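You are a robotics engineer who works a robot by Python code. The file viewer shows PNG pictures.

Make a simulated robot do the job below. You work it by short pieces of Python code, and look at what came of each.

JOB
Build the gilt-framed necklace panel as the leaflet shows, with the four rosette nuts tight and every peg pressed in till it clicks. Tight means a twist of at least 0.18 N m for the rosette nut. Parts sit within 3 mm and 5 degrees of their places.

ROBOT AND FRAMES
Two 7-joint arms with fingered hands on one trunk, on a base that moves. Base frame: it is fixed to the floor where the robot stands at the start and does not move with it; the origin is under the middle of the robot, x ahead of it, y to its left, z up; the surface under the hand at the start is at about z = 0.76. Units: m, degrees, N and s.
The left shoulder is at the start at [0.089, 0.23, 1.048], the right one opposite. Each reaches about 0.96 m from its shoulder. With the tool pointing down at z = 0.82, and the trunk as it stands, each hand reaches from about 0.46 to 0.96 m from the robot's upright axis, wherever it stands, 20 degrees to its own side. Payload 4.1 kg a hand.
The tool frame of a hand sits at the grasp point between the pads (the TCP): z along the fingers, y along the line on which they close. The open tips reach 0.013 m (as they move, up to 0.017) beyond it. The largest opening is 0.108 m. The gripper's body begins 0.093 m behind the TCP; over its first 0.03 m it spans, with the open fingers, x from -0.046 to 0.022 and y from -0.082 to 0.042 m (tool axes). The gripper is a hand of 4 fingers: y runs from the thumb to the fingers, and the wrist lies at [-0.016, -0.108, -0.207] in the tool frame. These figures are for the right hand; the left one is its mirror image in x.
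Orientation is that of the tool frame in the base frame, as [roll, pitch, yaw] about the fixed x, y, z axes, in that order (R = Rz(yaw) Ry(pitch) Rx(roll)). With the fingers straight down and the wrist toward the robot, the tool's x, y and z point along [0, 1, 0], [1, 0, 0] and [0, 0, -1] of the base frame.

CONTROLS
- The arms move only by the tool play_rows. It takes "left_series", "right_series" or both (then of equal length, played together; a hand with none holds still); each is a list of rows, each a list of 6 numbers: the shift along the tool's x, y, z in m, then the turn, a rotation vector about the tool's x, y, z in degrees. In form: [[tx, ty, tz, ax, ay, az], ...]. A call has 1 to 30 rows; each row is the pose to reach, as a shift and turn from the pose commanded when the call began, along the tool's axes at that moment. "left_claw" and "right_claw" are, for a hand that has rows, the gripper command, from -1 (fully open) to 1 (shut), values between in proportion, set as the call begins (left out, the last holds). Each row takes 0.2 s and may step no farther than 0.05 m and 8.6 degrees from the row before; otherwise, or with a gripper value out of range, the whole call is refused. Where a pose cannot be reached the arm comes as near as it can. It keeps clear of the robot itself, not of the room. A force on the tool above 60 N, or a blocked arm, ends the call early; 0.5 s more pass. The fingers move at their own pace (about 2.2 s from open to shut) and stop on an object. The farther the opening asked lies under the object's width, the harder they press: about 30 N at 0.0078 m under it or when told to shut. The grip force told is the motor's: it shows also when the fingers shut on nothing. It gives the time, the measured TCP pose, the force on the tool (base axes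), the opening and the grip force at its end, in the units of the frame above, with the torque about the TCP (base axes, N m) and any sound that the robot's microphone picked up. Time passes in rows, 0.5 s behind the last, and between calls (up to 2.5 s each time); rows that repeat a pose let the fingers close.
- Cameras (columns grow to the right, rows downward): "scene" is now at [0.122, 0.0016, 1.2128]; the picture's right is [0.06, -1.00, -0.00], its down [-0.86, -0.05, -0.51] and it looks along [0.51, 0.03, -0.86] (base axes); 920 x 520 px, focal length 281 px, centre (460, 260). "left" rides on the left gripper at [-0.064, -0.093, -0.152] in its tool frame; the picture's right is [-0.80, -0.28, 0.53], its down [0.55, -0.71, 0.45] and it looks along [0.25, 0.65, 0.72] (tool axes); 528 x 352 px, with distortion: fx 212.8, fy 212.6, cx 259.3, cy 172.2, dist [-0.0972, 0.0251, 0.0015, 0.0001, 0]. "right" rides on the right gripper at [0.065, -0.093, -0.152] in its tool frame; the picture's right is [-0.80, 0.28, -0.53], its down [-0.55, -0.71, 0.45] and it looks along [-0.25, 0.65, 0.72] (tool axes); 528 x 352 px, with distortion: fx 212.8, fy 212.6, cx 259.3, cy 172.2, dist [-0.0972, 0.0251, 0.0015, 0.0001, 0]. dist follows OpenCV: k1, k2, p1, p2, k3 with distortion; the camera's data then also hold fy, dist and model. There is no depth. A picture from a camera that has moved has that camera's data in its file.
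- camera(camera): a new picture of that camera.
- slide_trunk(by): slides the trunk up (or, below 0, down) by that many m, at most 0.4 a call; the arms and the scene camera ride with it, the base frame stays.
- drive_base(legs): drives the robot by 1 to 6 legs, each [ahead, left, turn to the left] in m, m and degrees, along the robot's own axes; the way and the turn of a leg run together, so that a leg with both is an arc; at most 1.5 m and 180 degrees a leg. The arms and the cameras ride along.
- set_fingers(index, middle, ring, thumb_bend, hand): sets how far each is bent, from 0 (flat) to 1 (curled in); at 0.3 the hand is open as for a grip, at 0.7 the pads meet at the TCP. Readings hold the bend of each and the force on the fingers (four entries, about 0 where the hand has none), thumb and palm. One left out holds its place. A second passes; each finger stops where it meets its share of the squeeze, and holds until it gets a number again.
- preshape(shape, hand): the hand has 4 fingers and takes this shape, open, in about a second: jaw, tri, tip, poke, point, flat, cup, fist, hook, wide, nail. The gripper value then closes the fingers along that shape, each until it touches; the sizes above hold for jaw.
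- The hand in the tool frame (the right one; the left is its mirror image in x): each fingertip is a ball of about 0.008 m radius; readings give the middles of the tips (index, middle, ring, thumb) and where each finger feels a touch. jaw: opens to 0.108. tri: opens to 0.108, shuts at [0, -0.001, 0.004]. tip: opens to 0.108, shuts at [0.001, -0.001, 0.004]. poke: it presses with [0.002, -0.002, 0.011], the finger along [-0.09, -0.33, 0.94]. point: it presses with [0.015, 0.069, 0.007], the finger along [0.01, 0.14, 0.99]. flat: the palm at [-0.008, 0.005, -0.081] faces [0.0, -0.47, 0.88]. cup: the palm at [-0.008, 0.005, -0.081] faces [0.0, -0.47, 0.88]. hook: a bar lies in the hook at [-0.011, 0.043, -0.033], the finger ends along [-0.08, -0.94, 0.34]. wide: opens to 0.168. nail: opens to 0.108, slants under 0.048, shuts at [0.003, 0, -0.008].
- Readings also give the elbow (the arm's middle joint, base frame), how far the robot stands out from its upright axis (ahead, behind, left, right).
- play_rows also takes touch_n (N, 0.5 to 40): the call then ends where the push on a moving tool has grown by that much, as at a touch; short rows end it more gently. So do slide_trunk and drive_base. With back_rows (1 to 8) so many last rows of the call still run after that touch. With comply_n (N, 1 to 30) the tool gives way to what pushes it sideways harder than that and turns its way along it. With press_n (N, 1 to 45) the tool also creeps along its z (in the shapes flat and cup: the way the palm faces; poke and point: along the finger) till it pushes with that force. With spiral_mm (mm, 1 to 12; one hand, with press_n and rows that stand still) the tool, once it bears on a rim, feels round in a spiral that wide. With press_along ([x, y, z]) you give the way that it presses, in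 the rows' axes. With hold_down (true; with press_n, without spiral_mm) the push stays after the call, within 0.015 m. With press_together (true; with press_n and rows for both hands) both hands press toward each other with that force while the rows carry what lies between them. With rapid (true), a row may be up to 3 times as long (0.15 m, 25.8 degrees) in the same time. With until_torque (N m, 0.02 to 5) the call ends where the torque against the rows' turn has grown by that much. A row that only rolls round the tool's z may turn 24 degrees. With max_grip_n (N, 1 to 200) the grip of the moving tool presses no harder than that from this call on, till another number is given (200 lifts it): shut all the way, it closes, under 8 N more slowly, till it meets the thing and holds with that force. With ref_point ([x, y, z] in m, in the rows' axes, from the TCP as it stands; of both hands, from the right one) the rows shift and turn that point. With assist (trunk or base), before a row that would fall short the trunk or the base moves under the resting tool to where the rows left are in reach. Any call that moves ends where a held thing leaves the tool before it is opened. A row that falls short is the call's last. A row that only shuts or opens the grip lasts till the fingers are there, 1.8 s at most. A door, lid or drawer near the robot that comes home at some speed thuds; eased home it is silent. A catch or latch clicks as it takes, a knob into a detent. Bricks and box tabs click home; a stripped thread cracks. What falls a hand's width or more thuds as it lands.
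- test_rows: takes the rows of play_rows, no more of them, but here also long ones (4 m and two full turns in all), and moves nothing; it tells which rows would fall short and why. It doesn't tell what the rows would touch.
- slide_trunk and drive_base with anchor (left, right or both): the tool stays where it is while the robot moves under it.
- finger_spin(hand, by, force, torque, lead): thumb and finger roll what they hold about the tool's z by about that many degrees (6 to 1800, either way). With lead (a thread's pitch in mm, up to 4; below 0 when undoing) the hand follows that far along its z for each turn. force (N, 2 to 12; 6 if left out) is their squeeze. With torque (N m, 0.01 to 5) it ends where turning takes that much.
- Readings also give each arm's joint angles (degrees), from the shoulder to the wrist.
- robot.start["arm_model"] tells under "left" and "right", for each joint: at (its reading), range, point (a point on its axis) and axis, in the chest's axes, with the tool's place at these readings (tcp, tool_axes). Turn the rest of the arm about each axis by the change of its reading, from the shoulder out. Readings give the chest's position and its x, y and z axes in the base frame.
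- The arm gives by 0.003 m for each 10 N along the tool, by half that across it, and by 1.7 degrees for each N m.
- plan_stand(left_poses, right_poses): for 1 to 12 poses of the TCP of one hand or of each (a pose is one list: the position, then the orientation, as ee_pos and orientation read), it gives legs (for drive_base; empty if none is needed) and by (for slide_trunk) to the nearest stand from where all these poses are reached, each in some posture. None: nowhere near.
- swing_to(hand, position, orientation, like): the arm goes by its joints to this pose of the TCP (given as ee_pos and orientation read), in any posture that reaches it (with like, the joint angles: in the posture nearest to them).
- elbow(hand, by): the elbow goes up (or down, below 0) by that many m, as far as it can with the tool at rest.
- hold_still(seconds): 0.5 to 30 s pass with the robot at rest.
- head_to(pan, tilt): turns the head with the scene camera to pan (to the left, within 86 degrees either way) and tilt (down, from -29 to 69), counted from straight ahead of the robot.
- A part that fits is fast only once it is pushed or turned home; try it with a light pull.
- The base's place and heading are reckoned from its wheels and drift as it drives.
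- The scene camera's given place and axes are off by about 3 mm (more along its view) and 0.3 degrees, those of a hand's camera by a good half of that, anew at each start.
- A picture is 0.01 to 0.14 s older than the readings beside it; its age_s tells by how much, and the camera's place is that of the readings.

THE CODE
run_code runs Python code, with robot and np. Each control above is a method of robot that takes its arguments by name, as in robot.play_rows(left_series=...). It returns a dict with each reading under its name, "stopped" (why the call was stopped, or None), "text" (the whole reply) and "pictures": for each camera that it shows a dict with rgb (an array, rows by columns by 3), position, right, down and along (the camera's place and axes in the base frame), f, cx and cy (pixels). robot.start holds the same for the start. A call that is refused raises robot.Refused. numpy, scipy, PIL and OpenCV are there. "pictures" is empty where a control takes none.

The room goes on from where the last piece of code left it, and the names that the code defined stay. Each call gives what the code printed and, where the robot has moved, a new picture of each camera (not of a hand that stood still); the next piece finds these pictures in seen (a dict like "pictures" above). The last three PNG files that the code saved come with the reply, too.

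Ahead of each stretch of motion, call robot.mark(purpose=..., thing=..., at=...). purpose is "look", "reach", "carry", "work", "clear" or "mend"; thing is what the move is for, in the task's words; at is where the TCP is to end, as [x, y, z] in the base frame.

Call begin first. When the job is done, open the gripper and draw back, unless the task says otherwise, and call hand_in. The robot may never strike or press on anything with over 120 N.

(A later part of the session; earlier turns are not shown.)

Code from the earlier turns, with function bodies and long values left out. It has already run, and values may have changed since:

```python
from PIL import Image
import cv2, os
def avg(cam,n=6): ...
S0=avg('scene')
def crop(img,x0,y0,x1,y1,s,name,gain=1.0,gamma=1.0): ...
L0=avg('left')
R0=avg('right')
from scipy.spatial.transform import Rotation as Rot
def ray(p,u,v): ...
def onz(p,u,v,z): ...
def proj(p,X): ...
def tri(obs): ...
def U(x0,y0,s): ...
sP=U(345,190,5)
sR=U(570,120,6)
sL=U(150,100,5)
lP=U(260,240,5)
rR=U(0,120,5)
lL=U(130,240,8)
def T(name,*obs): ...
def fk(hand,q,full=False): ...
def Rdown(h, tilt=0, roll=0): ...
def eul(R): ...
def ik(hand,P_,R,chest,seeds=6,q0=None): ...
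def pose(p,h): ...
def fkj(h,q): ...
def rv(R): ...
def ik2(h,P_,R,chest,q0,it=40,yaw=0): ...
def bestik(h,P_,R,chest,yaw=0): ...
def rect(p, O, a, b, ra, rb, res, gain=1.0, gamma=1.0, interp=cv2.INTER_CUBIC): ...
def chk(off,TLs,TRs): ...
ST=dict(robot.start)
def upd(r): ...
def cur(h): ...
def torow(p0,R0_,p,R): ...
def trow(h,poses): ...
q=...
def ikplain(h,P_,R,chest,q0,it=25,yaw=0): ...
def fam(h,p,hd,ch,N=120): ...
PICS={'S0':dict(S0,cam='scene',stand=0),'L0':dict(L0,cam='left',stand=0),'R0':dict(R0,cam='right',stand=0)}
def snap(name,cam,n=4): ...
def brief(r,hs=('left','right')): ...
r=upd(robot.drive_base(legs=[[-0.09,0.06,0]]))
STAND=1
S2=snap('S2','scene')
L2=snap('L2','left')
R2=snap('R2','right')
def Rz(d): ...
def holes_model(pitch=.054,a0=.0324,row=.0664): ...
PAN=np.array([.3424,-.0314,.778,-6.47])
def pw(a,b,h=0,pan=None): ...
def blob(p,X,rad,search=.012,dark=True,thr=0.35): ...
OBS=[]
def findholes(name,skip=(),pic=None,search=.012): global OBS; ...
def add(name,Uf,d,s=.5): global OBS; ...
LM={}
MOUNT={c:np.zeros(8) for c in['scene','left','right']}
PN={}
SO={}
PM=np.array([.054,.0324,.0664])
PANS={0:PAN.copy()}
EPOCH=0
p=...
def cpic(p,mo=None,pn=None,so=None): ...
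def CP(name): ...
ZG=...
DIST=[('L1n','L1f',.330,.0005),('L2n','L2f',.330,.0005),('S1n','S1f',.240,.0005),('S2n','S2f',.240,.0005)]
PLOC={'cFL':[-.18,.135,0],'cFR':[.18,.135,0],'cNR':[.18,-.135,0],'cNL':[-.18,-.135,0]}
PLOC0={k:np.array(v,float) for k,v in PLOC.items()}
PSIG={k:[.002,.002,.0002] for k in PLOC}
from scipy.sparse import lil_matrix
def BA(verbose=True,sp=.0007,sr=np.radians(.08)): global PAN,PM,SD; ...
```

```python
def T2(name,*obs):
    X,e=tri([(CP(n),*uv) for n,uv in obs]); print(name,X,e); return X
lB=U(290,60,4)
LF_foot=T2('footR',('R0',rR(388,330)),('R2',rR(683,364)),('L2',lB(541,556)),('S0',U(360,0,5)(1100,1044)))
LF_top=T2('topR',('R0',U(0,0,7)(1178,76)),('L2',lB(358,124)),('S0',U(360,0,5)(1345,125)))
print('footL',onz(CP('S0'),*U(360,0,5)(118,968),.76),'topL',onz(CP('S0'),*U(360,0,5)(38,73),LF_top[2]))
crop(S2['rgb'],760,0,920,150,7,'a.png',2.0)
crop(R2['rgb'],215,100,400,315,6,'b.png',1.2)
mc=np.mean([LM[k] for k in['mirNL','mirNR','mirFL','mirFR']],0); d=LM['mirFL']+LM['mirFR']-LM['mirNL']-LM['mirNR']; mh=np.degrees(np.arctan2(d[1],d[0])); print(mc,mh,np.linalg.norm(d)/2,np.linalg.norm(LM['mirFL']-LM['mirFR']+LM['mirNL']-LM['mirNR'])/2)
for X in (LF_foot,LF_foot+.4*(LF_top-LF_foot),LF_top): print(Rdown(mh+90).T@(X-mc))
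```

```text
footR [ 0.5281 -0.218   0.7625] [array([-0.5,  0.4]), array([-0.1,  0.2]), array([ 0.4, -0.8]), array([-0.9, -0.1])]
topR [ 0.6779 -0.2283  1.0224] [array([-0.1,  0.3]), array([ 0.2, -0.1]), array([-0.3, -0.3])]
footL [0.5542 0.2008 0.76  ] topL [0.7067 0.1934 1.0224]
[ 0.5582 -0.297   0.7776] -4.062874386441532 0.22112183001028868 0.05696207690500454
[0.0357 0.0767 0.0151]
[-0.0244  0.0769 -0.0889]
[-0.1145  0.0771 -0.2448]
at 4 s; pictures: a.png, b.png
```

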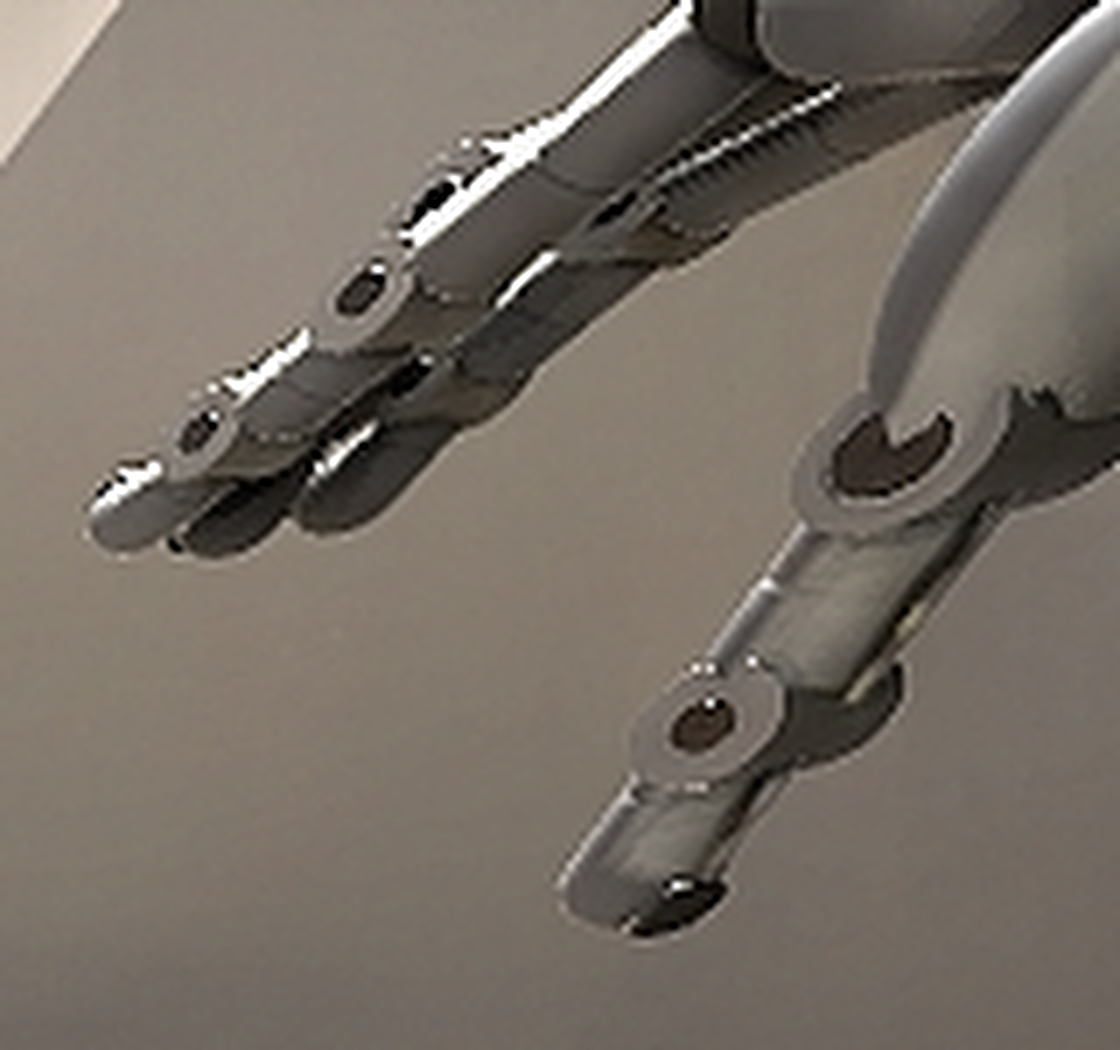

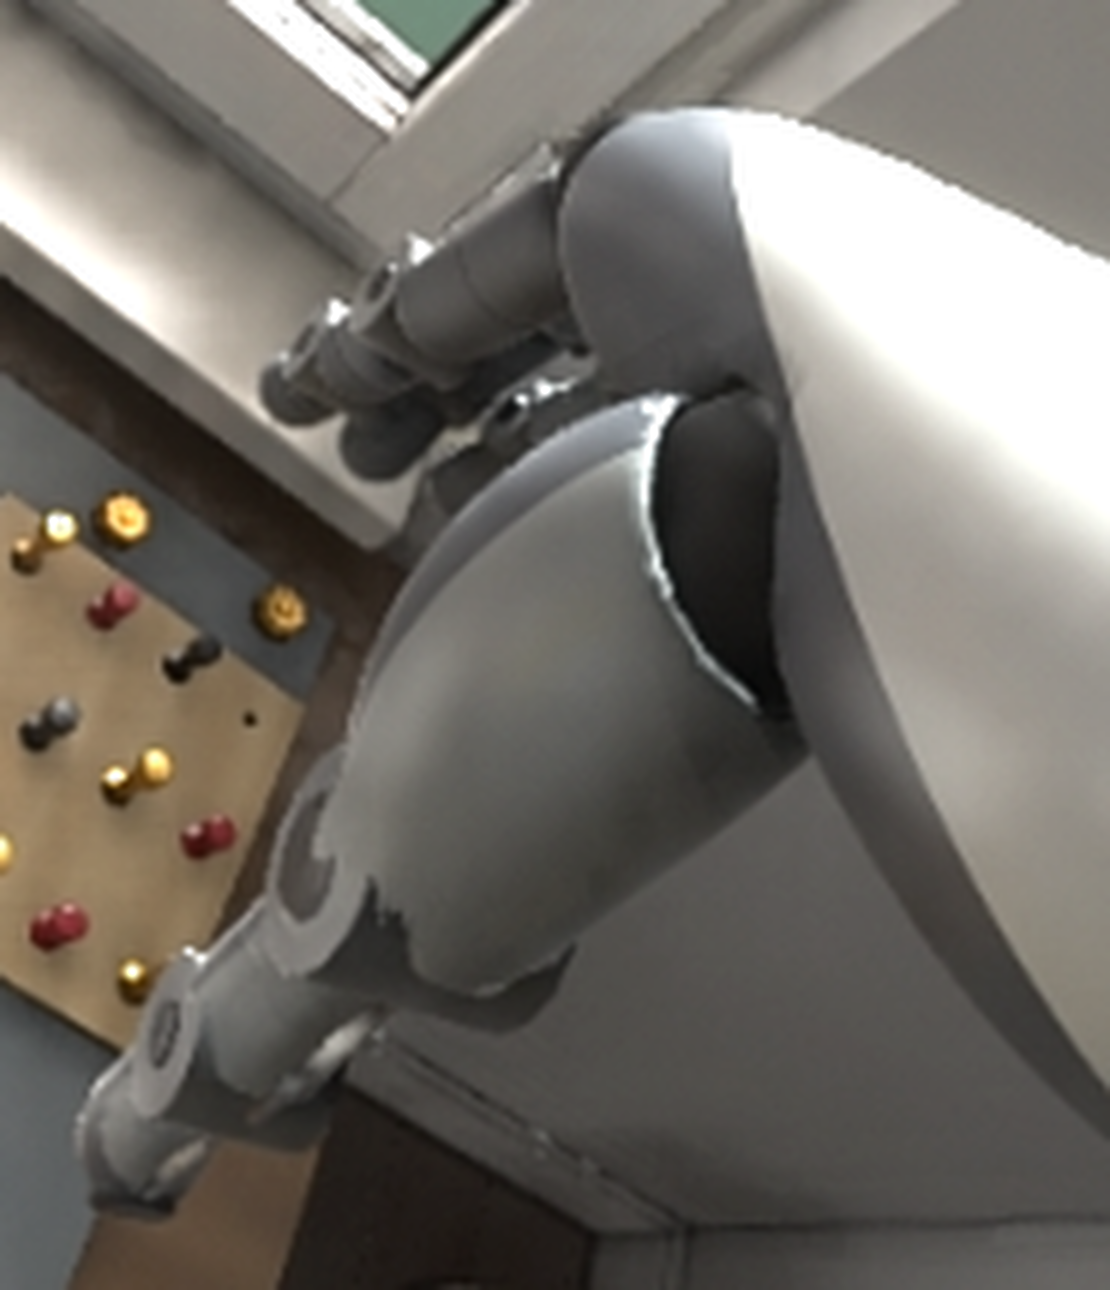

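```python
from scipy.interpolate import PchipInterpolator, splev
def claw(w): return float(np.clip(1-2*w/.108,-1,1))
def dense(h,wps,start=None):
    p0,R0_=start or cur(h)
    hd0=np.degrees(np.arctan2(R0_[1,1],R0_[0,1]))
    def par(p,R,prev):
        hd=np.degrees(np.arctan2(R[1,1],R[0,1])); hd=prev+(hd-prev+180)%360-180
        return np.r_[p,hd,np.degrees(rv(Rdown(hd).T@R))]
    Q=[par(p0,R0_,hd0)]
    for p,R in wps:
        if np.isscalar(R): R=Rdown(R)
        Q.append(par(np.array(p,float),R,Q[-1][3]))
    Q=np.array(Q)
    # round the corners (Chaikin-like, at most 'cut' metres from each corner)
    return Q
def smooth(Q,cut=.05,n=3):
    for it in range(n):
        if len(Q)<3: break
        N=[Q[0]]
        for i in range(1,len(Q)-1):
            for j in (i-1,i+1):
                L=np.linalg.norm(Q[j,:3]-Q[i,:3]); f=min(.25 if it else .35,cut/max(L,1e-9)) 
                N.append(Q[i]+(Q[j]-Q[i])*f)
        N.append(Q[-1]); Q=np.array(N)
    return Q
def plan(h,wps,v=.04,w=7.,n=None,cut=.05,start=None):
    Q=smooth(dense(h,wps,start),cut); d=np.diff(Q,axis=0)
    c=np.maximum(np.linalg.norm(d[:,:3],axis=1)/v,(np.abs(d[:,3])+np.linalg.norm(d[:,4:],axis=1))/w)+1e-9
    s=np.r_[0,np.cumsum(c)]; L=s[-1]
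    def prof(n):
        k=np.arange(n); vv=np.minimum(np.minimum((k+1)/2.5,(n-k)/3.2),1.0); return vv
    if n is None:
        n=1
        while prof(n).sum()<L: n+=1
    vv=prof(n); t=np.cumsum(vv)/vv.sum()*L
    X=np.array([np.interp(t,s,Q[:,i]) for i in range(7)]).T
    return [(x[:3],Rdown(x[3])@Rot.from_rotvec(np.radians(x[4:])).as_matrix()) for x in X]
def rows(h,poses):
    p0,R0_=cur(h); return [torow(p0,R0_,p,R) for p,R in poses]
def go(left=None,right=None,lc=None,rc=None,v=.04,w=7.,cut=.05,test=True,hold=0,quiet=False,**kw):
    W_={h:x for h,x in(('left',left),('right',right)) if x}
    n=max(len(plan(h,x,v,w,cut=cut)) for h,x in W_.items())
    a={}
    for h,x in W_.items():
        rr=rows(h,plan(h,x,v,w,n,cut)); a[h+'_series']=rr+[rr[-1]]*hold
    assert n+hold<=30,n
    if test:
        t=robot.test_rows(**a)['text']
        if 'every row is in reach' not in t: print('NOT MOVED:',t); return None
    if lc is not None: a['left_claw']=lc
    if rc is not None: a['right_claw']=rc
    r=upd(robot.play_rows(**a,**kw))
    if not quiet: brief(r,tuple(W_)); extra(r)
    return r
_std=None
def extra(r):
    known=('time_s','left_','right_','trunk travel','robot x','stands out','chest','head pan')
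    for l in r['text'].split('\n'):
        if l.strip() and not l.startswith(known): print('  >>',l)
L1c=(LM['L1n']+LM['L1f'])/2; d=LM['L1f']-LM['L1n']; L1h=np.degrees(np.arctan2(d[1],d[0])); print(L1c,L1h)
robot.mark(purpose='reach',thing='mirror strip',at=[mc[0],mc[1],.85])
r=upd(robot.preshape(shape='tri',hand='right')); print(r['right_fingertips'],r['right_bend'])
r=go(right=[([.50,-.33,1.0],60),([mc[0],mc[1],.89],mh+90),([mc[0],mc[1],.85],mh+90)],rc=claw(.075),
     left=[([.47,.30,1.12],40),([L1c[0],L1c[1],.93],L1h+90),([L1c[0],L1c[1],.87],L1h+90)],lc=claw(.058))
print(r['right_fingertips'],r['left_fingertips'])
R3=snap('R3','right');L3=snap('L3','left');S3=snap('S3','scene')
```

```text
[0.598  0.5233 0.7731] -14.918535051305394
[[0.0102, 0.0606, 0.0042], [-0.01, 0.062, 0.0042], [-0.0273, -0.007, -0.0565], [-0.0065, -0.0614, 0.0013]] [0.3, 0.3, 0.94, 0.31]
t=9.8 stopped=None
 left: p=[0.599, 0.5242, 0.8708] o=[-179.9, 0.2, 164.8] F=[0.7, -0.6, 0.4] T=[0.02, 0.02, 0.02] w=0.0574 g=0.0 q=[78.6, 66.2, -86.4, 74.8, -117.0, 83.2, -75.2]
 right: p=[0.5573, -0.2979, 0.8513] o=[-179.9, 0.1, 176.0] F=[0.6, 0.8, -0.7] T=[-0.04, -0.02, 0.02] w=0.0756 g=0.1 q=[39.8, 50.4, -16.9, 85.0, 92.2, -93.1, -59.2]
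  >> left joints allow a turn about the tool's z of: [70.0, -80.0]
  >> right joints allow a turn about the tool's z of: [140.0, -130.0]
[[0.0086, 0.0447, 0.0046], [-0.0097, 0.0455, 0.0041], [-0.0265, -0.0083, -0.0592], [-0.0042, -0.0448, 0.0033]] [[-0.0087, 0.0369, 0.0039], [0.0104, 0.0359, 0.0044], [0.0268, 0.0374, -0.0013], [0.0036, -0.0377, 0.0032]]
at 10 s; pictures: scene, right, left
```

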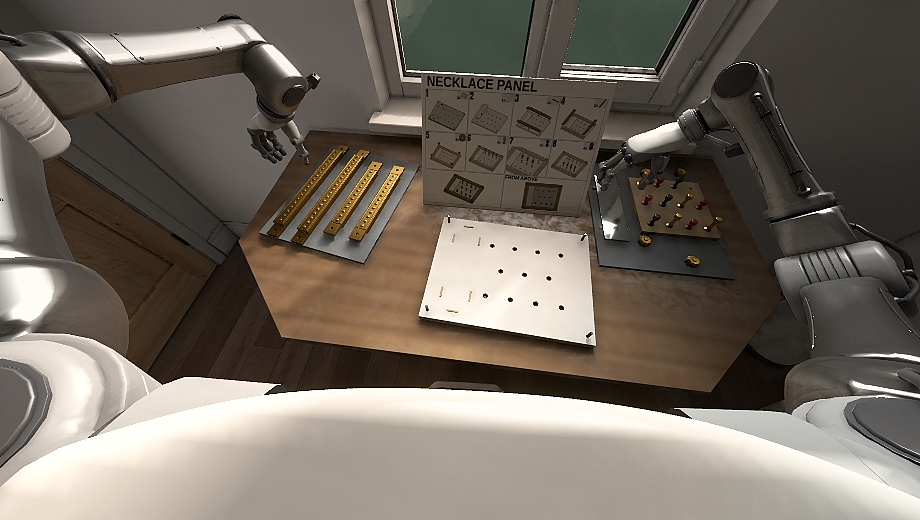

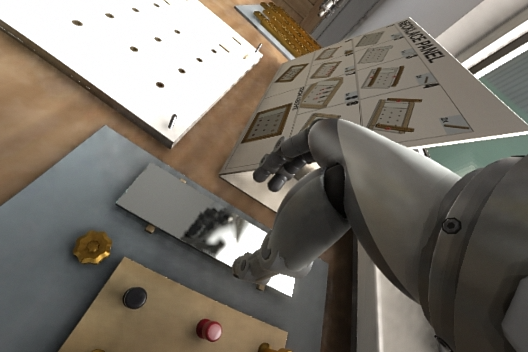

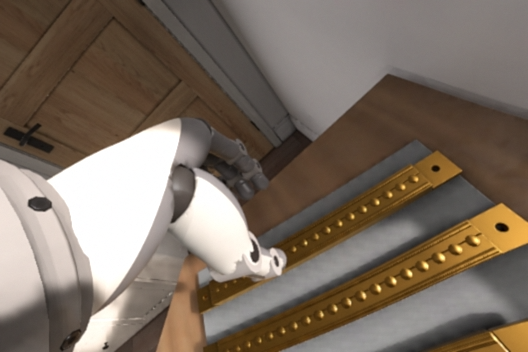

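```python
def view(name,x0,y0,x1,y1,s,fn,gain=1.,gamma=1.,marks=None,pic=None):
    p=pic or CP(name)
    c=p['rgb'][y0:y1,x0:x1].astype(np.float32); c=np.clip(255*(np.clip(c*gain,0,255)/255)**gamma,0,255).astype(np.uint8)
    c=cv2.resize(c,None,fx=s,fy=s,interpolation=cv2.INTER_CUBIC)
    for k,X in (marks or {}).items():
        X=np.array(X)
        if X.ndim==1:
            if (X-p['position'])@p['along']<.02: continue
            u,v=(proj(p,X)-[x0,y0]+.5)*s-.5
            if -50<u<c.shape[1]+50 and -50<v<c.shape[0]+50:
                cv2.drawMarker(c,(int(round(u)),int(round(v))),(0,255,0),cv2.MARKER_CROSS,9,1); cv2.putText(c,k,(int(u)+8,int(v)-8),0,.45,(0,255,255),1)
        else:
            uv=(proj(p,X)-[x0,y0]+.5)*s-.5
            cv2.polylines(c,[np.round(uv*16).astype(np.int32)],False,(0,255,0),1,cv2.LINE_AA,4)
    if fn: Image.fromarray(c).save(fn)
    return c
findholes('R3'); findholes('S3')
view('R3',60,100,320,352,5,'a.png',marks=LM)
view('L3',370,130,528,352,6,'b.png',marks=LM)
view('L3',180,220,380,352,6,'c.png',1.3,marks=LM)
```

```text
R3 ['h2', 'h3', 'n3', 'h4', 'n4', 'm2', 'm3']
S3 ['h1', 'n1', 'h2', 'n2', 'h3', 'n3', 'h4', 'n4', 'm1', 'm2', 'm3']
at 10 s; pictures: a.png, b.png, c.png
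```

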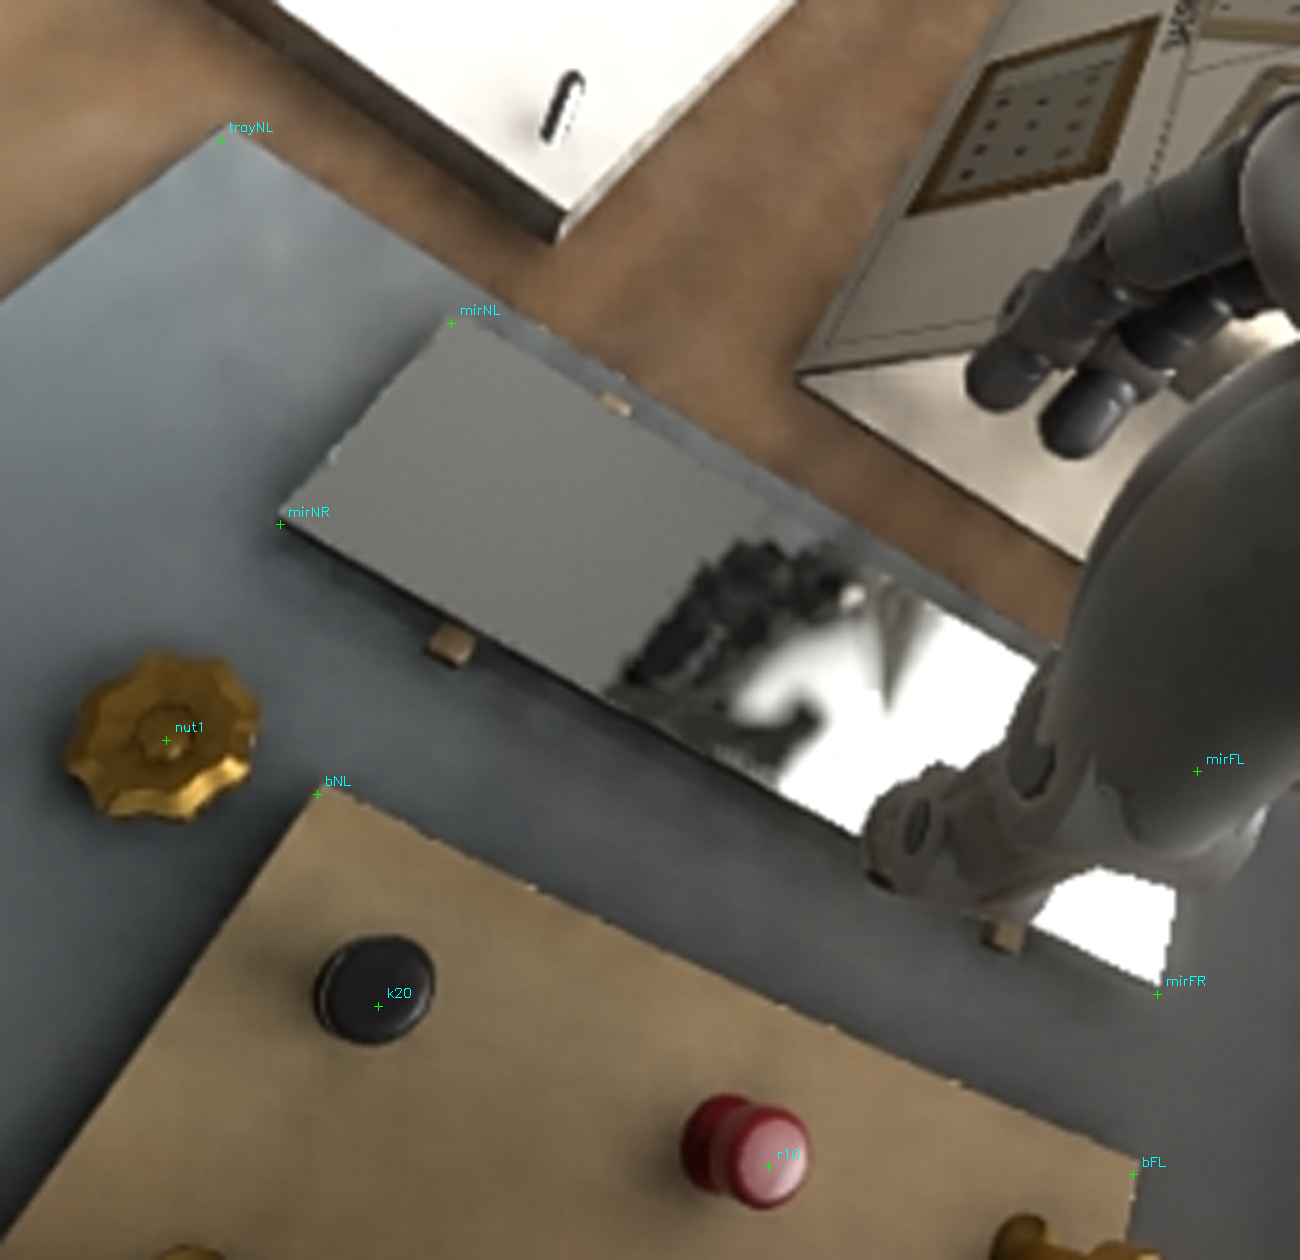

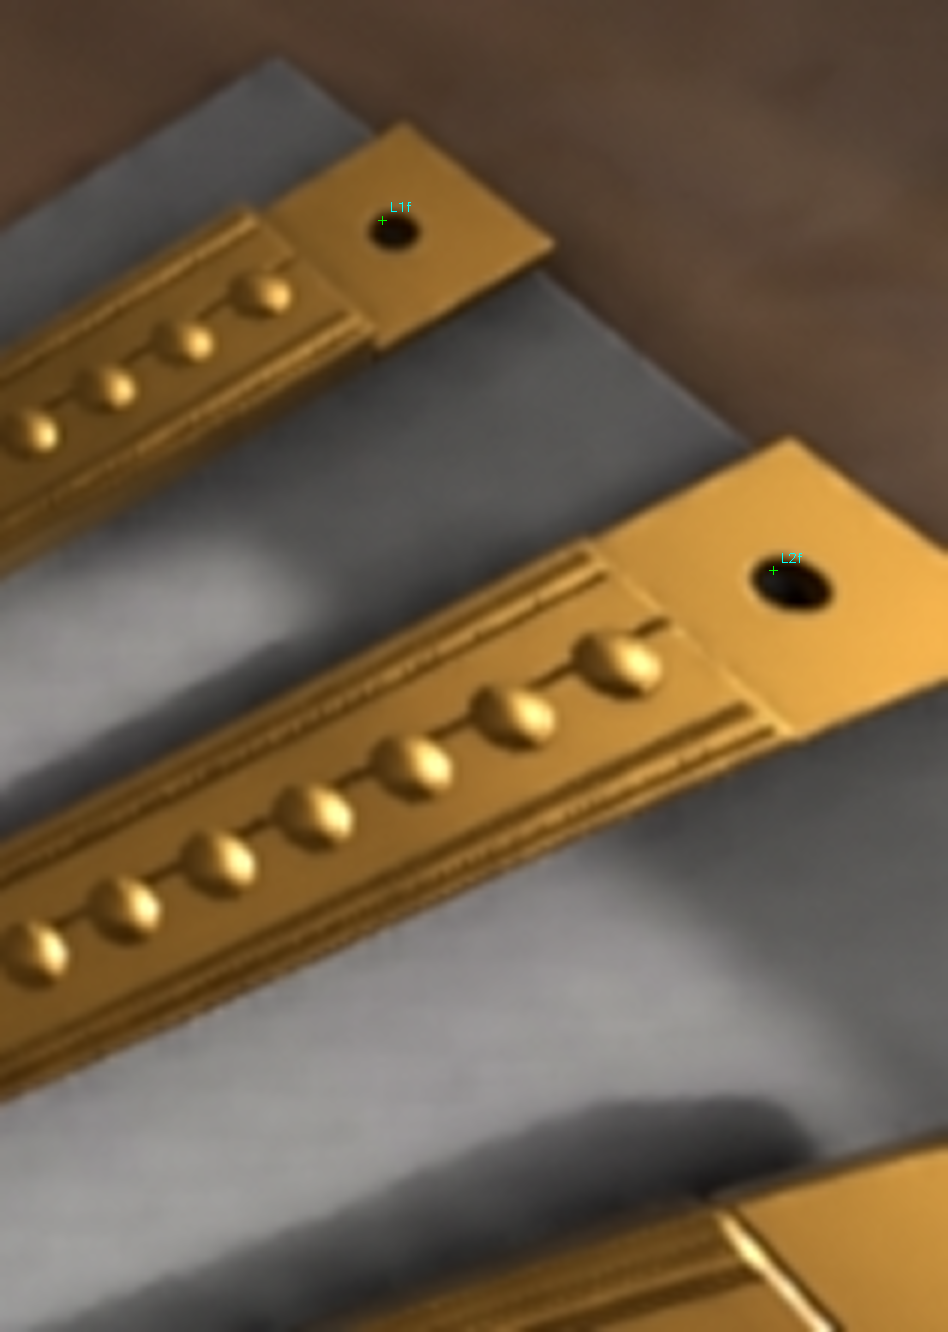

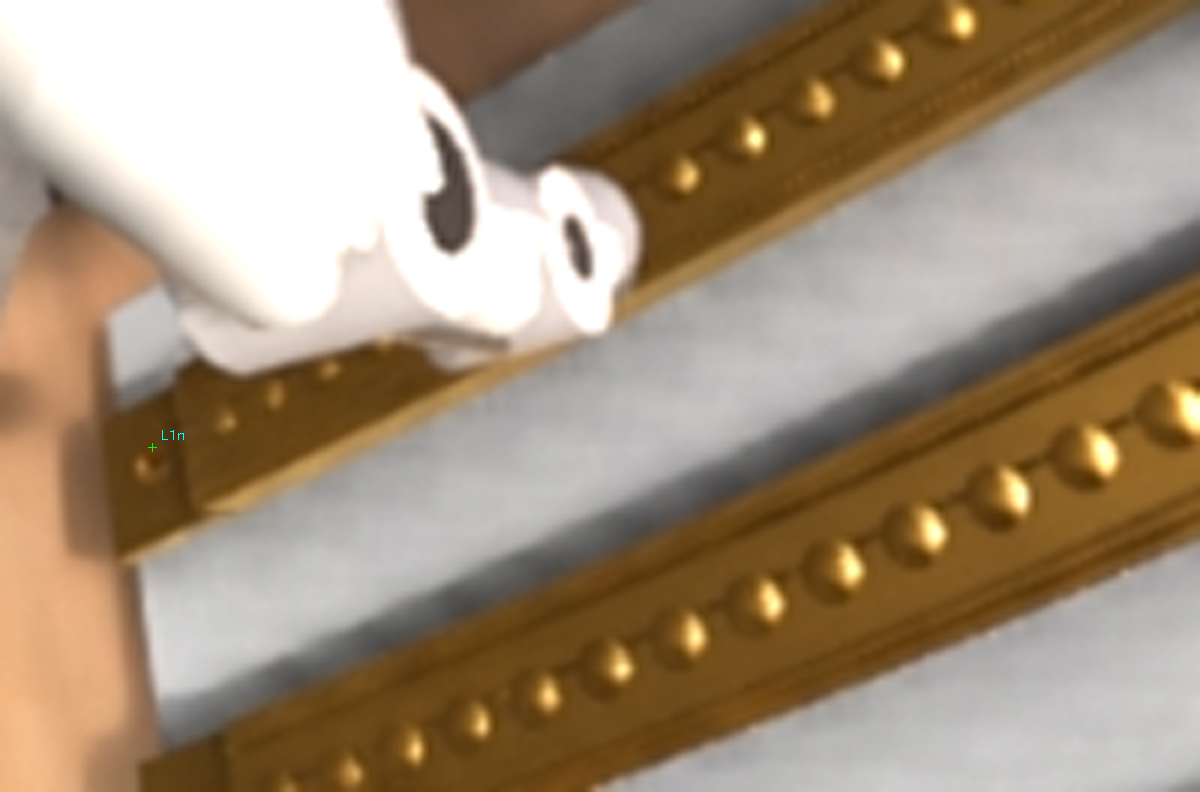

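```python
u=U(60,100,5)
add('R3',u,dict(mirNR=(278,512),mirNL=(458,311),mirFR=(1160,985),nut1=(168,733),bNL=(324,783),bFL=(1139,1163),trayNL=(228,128),cFR=(564,210),k20=(380,988),r10=(770,1160)),.4)
add('L3',U(370,130,6),dict(L1f=(394,230),L2f=(792,583)),.25)
add('L3',U(180,220,6),dict(L1n=(152,465)),.4)
BA()
for n in PN: print(n,np.round(PN[n][:3]*1000,1),np.round(np.degrees(PN[n][3:]),2))
def tipsW(name,tips):
    p=PICS[name]; q=cpic(p); P_,R_=p['tcp']; return q,[P_+R_@np.array(t) for t in tips]
q,tw=tipsW('R3',ST['right_fingertips'])
view('R3',220,140,320,300,8,'a.png',2.0,marks=dict(zip('imrt',tw)),pic=q)
q,tw=tipsW('L3',ST['left_fingertips'])
view('L3',200,140,300,300,8,'b.png',1.0,.7,marks=dict(zip('imrt',tw)),pic=q)
for k in['mirNL','mirNR','mirFL','mirFR','L1n','L1f','L2n','L2f','trayNL']: print(k,LM[k],np.round(SD['l',k]*1000,1))
p=PICS['R3']; P_,R_=p['tcp']; print(R_.T@(p['position']-P_),R_.T@p['along']); p=PICS['R0']; print(PICS['R2']['tcp'][1].T@(PICS['R2']['position']-PICS['R2']['tcp'][0]))
```

```text
Traceback (most recent call last):
  File "code22", line 6, in <module>
    BA()
    ~~^^
  File "code18", line 45, in BA
    stands=sorted({PICS[n]['stand'] for n in names}-{STAND}); eps=sorted({PICS[n]['epoch'] for n in names})
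                                                                          ~~~~~~~^^^^^^^^^
KeyError: 'epoch'
at 10 s; pictures: none, as the robot has not moved
```

```python
def snap(name,cam,n=4):
    q=avg(cam,n); q['cam']=cam; q['stand']=STAND; q['epoch']=EPOCH
    if cam!='scene': q['tcp']=cur(cam); q['tips']=ST[cam+'_fingertips']
    PICS[name]=q; return q
for p in PICS.values(): p.setdefault('epoch',0)
BA()
for n in PN: print(n,np.round(PN[n][:3]*1000,1),np.round(np.degrees(PN[n][3:]),2))
def tipsW(name,tips):
    p=PICS[name]; q=cpic(p); P_,R_=p['tcp']; return q,[P_+R_@np.array(t) for t in tips]
q,tw=tipsW('R3',ST['right_fingertips'])
view('R3',220,140,320,300,8,'a.png',2.0,marks=dict(zip('imrt',tw)),pic=q)
q,tw=tipsW('L3',ST['left_fingertips'])
view('L3',200,140,300,300,8,'b.png',1.0,.7,marks=dict(zip('imrt',tw)),pic=q)
for k in['mirNL','mirNR','mirFL','mirFR','L1n','L1f','L2n','L2f','trayNL']: print(k,LM[k],np.round(SD['l',k]*1000,1))
for n in ['R2','R3','L2','L3']:
    p=PICS[n]; P_,R_=p['tcp']; print(R_.T@(p['position']-P_),R_.T@p['along'],R_.T@p['right'])
```

```text
rms 0.43509688695558496 PAN [ 0.3422 -0.0267  0.7793 -6.714 ] [0.0007 0.0011 0.0018 0.0889] PM [54.0091 32.6348 66.0629]
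scene [-1.8  0.4 -0.5] [ 0.08 -0.32  0.28] [-0.25 -0.17] sd [1.4 1.5 1.6]
left [ 0.3 -1.2  0.7] [ 0.01 -0.   -0.09] [-0.33 -0.26] sd [1.2 1.2 1.5]
right [-1.2  0.3 -1.7] [-0.03  0.04  0.06] [-0.37 -0.38] sd [1.1 1.1 1.4]
SO {0: array([-0.0005, -0.0002,  0.001 ])}
L0 [-0.2  0.  -0.1] [-0.    0.02  0.02]
L1 [0.  0.  0.1] [ 0.   -0.   -0.01]
L2 [-0.  -0.3 -0.2] [-0.02 -0.    0.01]
R0 [-0.3  0.1  0. ] [ 0.01  0.03 -0.02]
R2 [0.5 0.  0.3] [ 0.   -0.05 -0.02]
S0 [ 0.2 -0.2  0. ] [ 0.02 -0.02  0.01]
S1 [ 0.2 -0.  -0.1] [-0.01 -0.02  0.01]
S2 [-0.2  0.2 -0. ] [ 0.02  0.02 -0.01]
L3 [0.  0.3 0.2] [ 0.01  0.   -0.  ]
R3 [-0.  -0.3 -0.4] [-0.02 -0.01  0.02]
S3 [-0.2  0.1  0.1] [-0.    0.01 -0.01]
mirNL [ 0.4491 -0.2606  0.7794] [0.8 0.8 1.9]
mirNR [ 0.4448 -0.317   0.7795] [0.8 0.8 1.8]
mirFL [ 0.6687 -0.2759  0.7795] [1.3 1.  1.9]
mirFR [ 0.6649 -0.3332  0.7796] [1.1 0.9 1.9]
L1n [0.4376 0.5625 0.7743] [1.2 1.1 1.9]
L1f [0.7565 0.4782 0.7743] [1.2 1.1 1.9]
L2n [0.4186 0.4933 0.7743] [1.3 1.7 1.9]
L2f [0.7377 0.4089 0.7743] [1.1 1.  1.9]
trayNL [ 0.3811 -0.2404  0.7661] [0.8 0.8 1.9]
[ 0.0641 -0.0947 -0.1516] [-0.248   0.6487  0.7196] [-0.7984  0.2839 -0.5311]
[ 0.0647 -0.0918 -0.153 ] [-0.2471  0.6498  0.7188] [-0.7983  0.2839 -0.5311]
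[-0.0641 -0.0941 -0.1511] [0.248  0.6489 0.7192] [-0.7965 -0.2859  0.5327]
[-0.0649 -0.0922 -0.1517] [0.2499 0.6494 0.7184] [-0.7967 -0.2837  0.5337]
at 10 s; pictures: a.png, b.png
```

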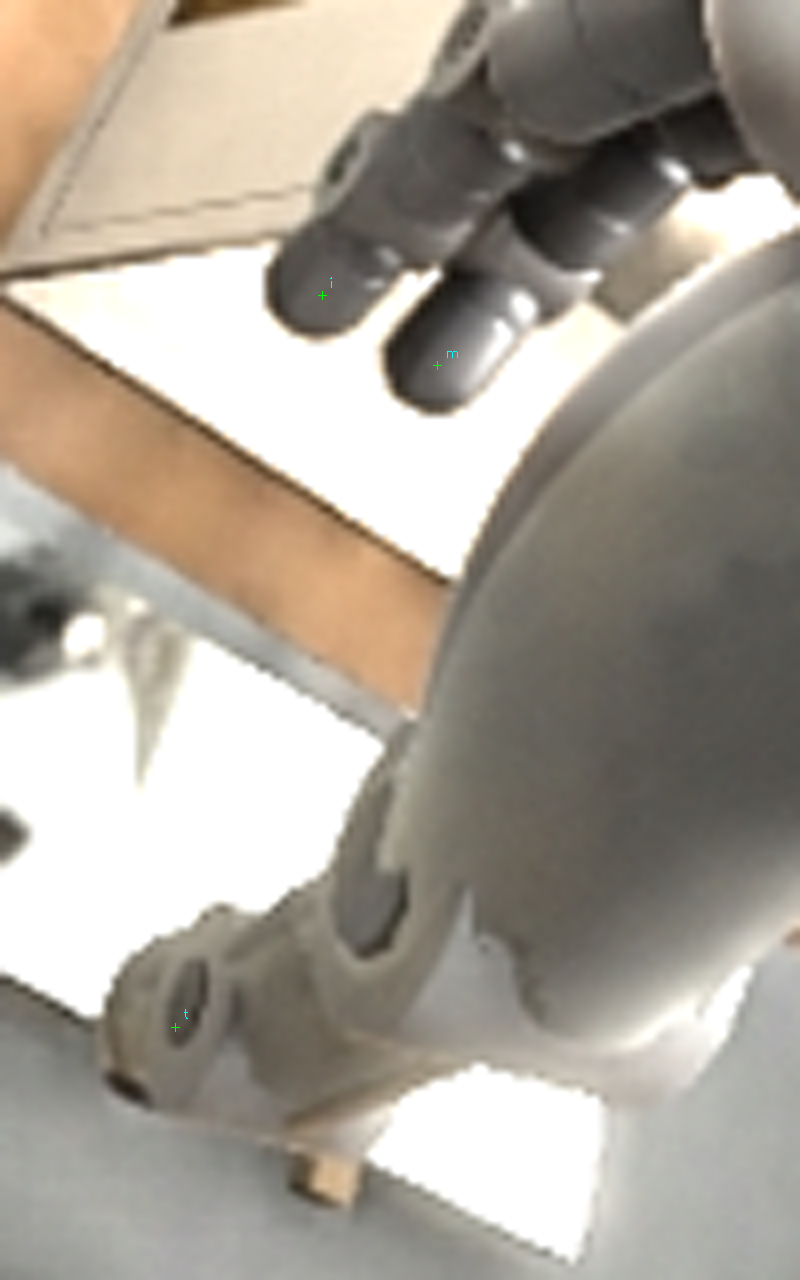

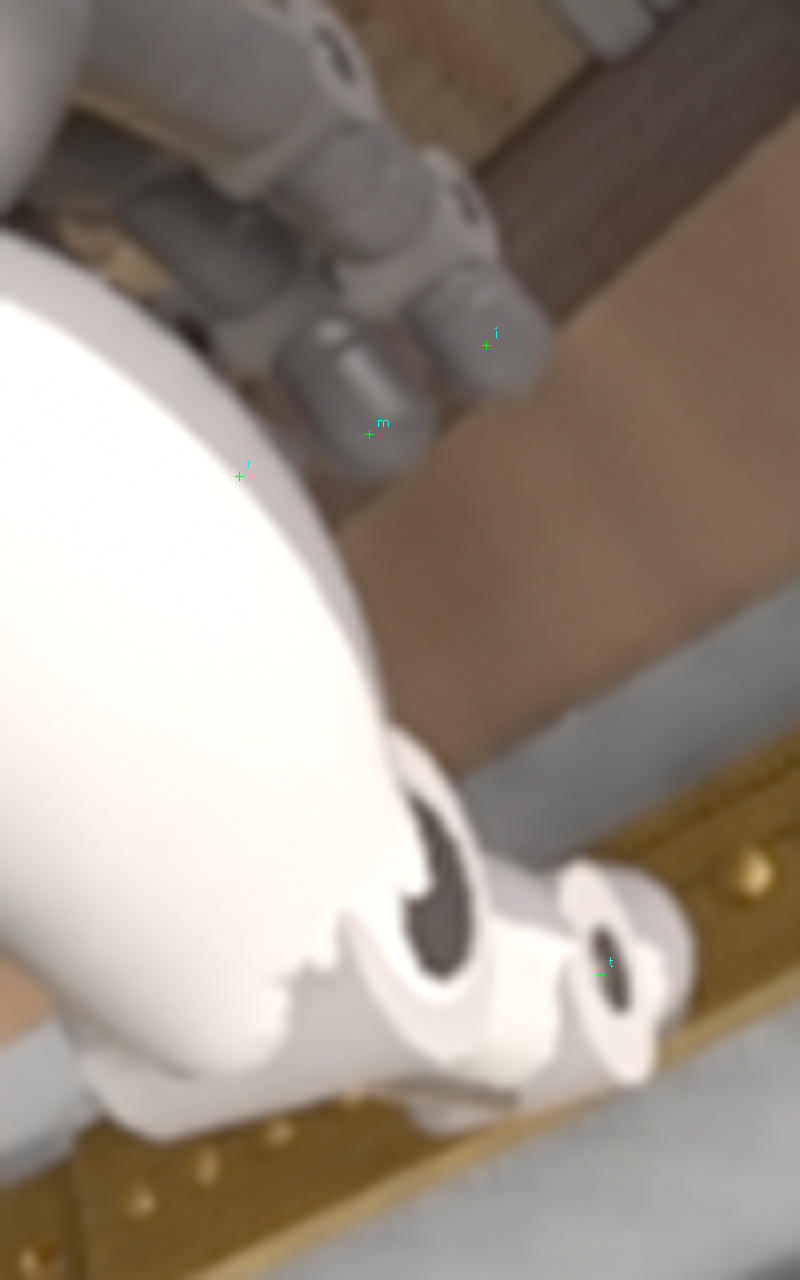

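```python
NOM={}
for h,sg in(('right',1),('left',-1)):
    Cs=[];ts=[]
    for n,p in PICS.items():
        if p['cam']==h:
            P_,R_=p.get('tcp') or (np.array(robot.start[h+'_ee_pos']),Rot.from_euler('xyz',robot.start[h+'_orientation'],degrees=True).as_matrix())
            p['tcp']=(P_,R_); Cs.append(R_.T@np.array([p['right'],p['down'],p['along']]).T); ts.append(R_.T@(p['position']-P_))
    NOM[h]=(np.array([sg*.0645,-.093,-.152]),Rot.from_matrix(np.array(Cs)).mean().as_matrix()); print(np.mean(ts,0),np.std(ts,0),np.degrees(np.std([rv(NOM[h][1].T@c) for c in Cs],0)))
def merge(p):
    if p['cam']=='scene' or p.get('merged'): return
    t,Cn=NOM[p['cam']]; P_,R_=p['tcp']; C=np.array([p['right'],p['down'],p['along']]).T
    R2_=Rot.from_matrix(C@Cn.T).as_matrix(); P2=p['position']-R2_@t
    Rm=Rot.from_matrix(np.array([R_,R2_])).mean().as_matrix(); Pm=(P_+P2)/2
    p['tcp']=(Pm,Rm); C=Rm@Cn; p.update(position=Pm+Rm@t,right=C[:,0],down=C[:,1],along=C[:,2],merged=True,_C=C)
for p in PICS.values(): merge(p)
_snap0=snap
def snap(name,cam,n=4):
    q=_snap0(name,cam,n); merge(q); return q
TOBS=[] # (cam, tool point, u, v, sigma)
def toolpic(h,mo=None,p=None):
    t,Cn=NOM[h]; b=p or PICS['R3' if h=='right' else 'L3']
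    return cpic(dict(b,position=t,right=Cn[:,0],down=Cn[:,1],along=Cn[:,2],_C=Cn),mo)
u=U(220,140,8); ft=ST['right_fingertips']; TOBS+=[('right',ft[0],*u(318,287),.6),('right',ft[1],*u(436,361),.6)]
u=U(200,140,8); ft=ST['left_fingertips']; TOBS+=[('left',ft[0],*u(497,343),.7),('left',ft[1],*u(378,421),.7)]
import inspect
EXTRA=[]
src=None
def BA(verbose=True,sp=.0006,sr=np.radians(.07)):
    global PAN,PM,SD
    names=sorted({o[0] for o in OBS}); HM=holes_model()
    lms=sorted({o[1] for o in OBS if o[1] not in HM and o[1] not in PLOC}); pls=sorted({o[1] for o in OBS if o[1] in PLOC})
    for k in lms:
        if k not in LM:
            ob=[(CP(o[0]),o[2],o[3]) for o in OBS if o[1]==k]; LM[k]=onz(*ob[0],.78)
    stands=sorted({PICS[n]['stand'] for n in names}-{STAND}); eps=sorted({PICS[n]['epoch'] for n in names})
    x=[];ix={}
    def reg(k,v): ix[k]=slice(len(x),len(x)+len(v)); x.extend(v)
    for c in MOUNT: reg(('m',c),MOUNT[c])
    for n in names: reg(('p',n),PN.get(n,np.zeros(6)))
    for s in stands: reg(('s',s),SO.get(s,np.zeros(3)))
    for e in eps: reg(('e',e),PANS.get(e,PAN))
    reg('pm',PM)
    for k in lms: reg(('l',k),LM[k])
    for k in pls: reg(('q',k),PLOC[k])
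    byp={n:[o for o in OBS if o[0]==n] for n in names}
    def res(x,dep=None):
        out=[]; D=[]
        def put(r,*keys):
            r=np.ravel(r); out.append(r)
            if dep is not None: D.append((len(r),keys))
        HM=holes_model(*x[ix['pm']])
        for n in names:
            p=PICS[n]; q=cpic(p,x[ix['m',p['cam']]],x[ix['p',n]],x[ix['s',p['stand']]] if p['stand']!=STAND else None)
            pan=x[ix['e',p['epoch']]]; c_,s_=np.cos(np.radians(pan[3])),np.sin(np.radians(pan[3]))
            def W_(a,b,h=0): return (pan[0]+c_*b+s_*a,pan[1]+s_*b-c_*a,pan[2]+h)
            X=np.array([W_(*HM[o[1]]) if o[1] in HM else W_(*x[ix['q',o[1]]]) if o[1] in PLOC else x[ix['l',o[1]]] for o in byp[n]])
            E=(proj(q,X)-np.array([o[2:4] for o in byp[n]]))/np.array([o[4] for o in byp[n]])[:,None]
            base=[('m',p['cam']),('p',n)]+([('s',p['stand'])] if p['stand']!=STAND else [])
            if dep is None: out.append(E.ravel())
            else:
                for o,e in zip(byp[n],E): put(e,*base,*([('e',p['epoch']),'pm'] if o[1] in HM else [('e',p['epoch']),('q',o[1])] if o[1] in PLOC else [('l',o[1])]))
            put(x[ix['p',n]]/np.array([sp]*3+[sr]*3),('p',n))
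        for c in MOUNT:
            s=[.003,.003,.005]+[np.radians(.3)]*3 if c=='scene' else [.0018,.0018,.003]+[np.radians(.18)]*3
            put((x[ix['m',c]]-np.r_[np.zeros(6),-.25,-.25])/np.array(s+[.4,.4]),('m',c))
            if c!='scene':
                q=toolpic(c,x[ix['m',c]])
                for o in TOBS:
                    if o[0]==c: put((proj(q,o[1])-o[2:4])/o[4],('m',c))
        for s in stands: put(x[ix['s',s]]/[.005,.005,.008],('s',s))
        for e0,e1 in zip(eps,eps[1:]): put((x[ix['e',e1]]-x[ix['e',e0]])/[.003,.003,.0001,1.],('e',e0),('e',e1))
        put((x[ix['pm']]-[.0543,.0325,.0666])/[.0005,.001,.0006],'pm')
        for k in pls: put((x[ix['q',k]]-PLOC0[k])/PSIG[k],('q',k))
        for g in ZG:
            g=[k for k in g if k in lms]
            for a,b in zip(g,g[1:]): put((x[ix['l',a]][2]-x[ix['l',b]][2])/.0003,('l',a),('l',b))
        for a,b,d,s in DIST:
            if a in lms and b in lms: put((np.linalg.norm(x[ix['l',a]]-x[ix['l',b]])-d)/s,('l',a),('l',b))
        for k in lms: put((x[ix['l',k]][2]-.785)/.05,('l',k))
        for key,i,val,s in EXTRA: put((x[ix[key]][i]-val)/s,key)
        return D if dep is not None else np.concatenate(out)
    x=np.array(x,float); D=res(x,1); Sp=lil_matrix((sum(d[0] for d in D),len(x)),dtype=int); i=0
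    for n_,keys in D:
        for k in keys: Sp[i:i+n_,ix[k]]=1
        i+=n_
    from scipy.optimize._numdiff import approx_derivative,group_columns
    grp=group_columns(Sp)
    for it in range(5):
        r=res(x); J=approx_derivative(res,x,method='2-point',abs_step=1e-7,f0=r,sparsity=(Sp,grp)).toarray()
        w=1/np.sqrt(np.sqrt(1+(r/2.5)**2)); Hn=(J*w[:,None]).T@(J*w[:,None])
        x=x-np.linalg.solve(Hn,(J*w[:,None]).T@(r*w))
    r=res(x); sd=np.sqrt(np.diag(np.linalg.inv(Hn)))
    for c in MOUNT: MOUNT[c]=x[ix['m',c]].copy()
    for n in names: PN[n]=x[ix['p',n]].copy()
    for s in stands: SO[s]=x[ix['s',s]].copy()
    for e in eps: PANS[e]=x[ix['e',e]].copy()
    PAN=PANS[eps[-1]].copy(); PM=x[ix['pm']].copy()
    for k in lms: LM[k]=x[ix['l',k]].copy()
    for k in pls: PLOC[k]=x[ix['q',k]].copy()
    SD={k:sd[v] for k,v in ix.items()}
    if verbose:
        print('rms %.2f'%np.sqrt(np.mean(r**2)),'PAN',PAN,SD['e',eps[-1]],'PM',PM*1000)
        for c in MOUNT: print(c,np.round(MOUNT[c][:3]*1000,1),np.round(np.degrees(MOUNT[c][3:6]),2),MOUNT[c][6:].round(2),'sd',np.round(SD['m',c][:3]*1000,1))
BA()
for o in TOBS: print(proj(toolpic(o[0]),o[1])-o[2:4])
for k in['mirNL','mirNR','mirFL','mirFR','L1n','L1f','L2n','L2f','trayNL']: print(k,LM[k],np.round(SD['l',k]*1000,1))
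```

```text
[ 0.0641 -0.0936 -0.1523] [0.0004 0.0012 0.0007] [0.049  0.0418 0.0187]
[-0.0643 -0.0933 -0.1512] [0.0003 0.0007 0.0006] [0.0463 0.0538 0.0294]
rms 0.44 PAN [ 0.3425 -0.0267  0.7797 -6.6557] [0.0005 0.001  0.0011 0.0798] PM [54.0686 32.6287 66.1296]
scene [-2.3  0.2 -1.3] [ 0.07 -0.31  0.22] [-0.24 -0.13] sd [1.2 1.3 1.1]
left [-0.9 -1.1  0.4] [-0.02  0.02 -0.16] [-0.38 -0.32] sd [0.6 0.6 1.1]
right [-0.1 -0.2 -2.2] [-0.02  0.01 -0.01] [-0.36 -0.4 ] sd [0.6 0.6 1. ]
[0.1496 0.105 ]
[-0.1951 -0.3949]
[-0.3255 -0.5435]
[-0.0856  0.7985]
mirNL [ 0.4498 -0.2607  0.78  ] [0.7 0.7 1.2]
mirNR [ 0.4455 -0.3172  0.78  ] [0.7 0.6 1.2]
mirFL [ 0.6696 -0.2758  0.7801] [1.2 0.9 1.2]
mirFR [ 0.6659 -0.3332  0.7802] [1.  0.7 1.2]
L1n [0.4369 0.5621 0.7751] [0.8 1.  1.3]
L1f [0.7558 0.478  0.7751] [0.8 1.  1.3]
L2n [0.4179 0.493  0.7751] [1.  1.6 1.3]
L2f [0.7369 0.4087 0.7751] [0.8 0.9 1.3]
trayNL [ 0.3817 -0.2405  0.7666] [0.7 0.7 1.2]
at 10 s; pictures: none, as the robot has not moved
```

```python
mc=np.mean([LM[k] for k in['mirNL','mirNR','mirFL','mirFR']],0); d=LM['mirFL']+LM['mirFR']-LM['mirNL']-LM['mirNR']; mh=np.degrees(np.arctan2(d[1],d[0])); print(mc,mh)
g=np.array([mc[0]-.002,mc[1],.786])
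robot.mark(purpose='reach',thing='mirror strip',at=g.tolist())
r=go(right=[(g,mh+90)],v=.02)
def grip(h,c,n=1,**kw):
    r=upd(robot.play_rows(**{h+'_series':[[0]*6]*n,h+'_claw':c},**kw)); brief(r,(h,)); extra(r); print('  tips',r[h+'_fingertips'],r[h+'_finger forces']); return r
snap('R4','right')
view('R4',60,100,360,352,4,'a.png',marks=LM)
```

```text
[ 0.5577 -0.2967  0.7801] -4.044377827301425
t=11.3 stopped=None
 right: p=[0.5556, -0.2939, 0.7863] o=[-180.0, 0.0, 176.0] F=[-0.5, 0.1, -0.1] T=[-0.02, -0.01, 0.01] w=0.0756 g=0.0 q=[36.7, 47.3, -19.0, 81.3, 88.8, -89.1, -64.4]
  >> right joints allow a turn about the tool's z of: [270.0, -120.0]
at 11 s; pictures: scene, right, a.png
```

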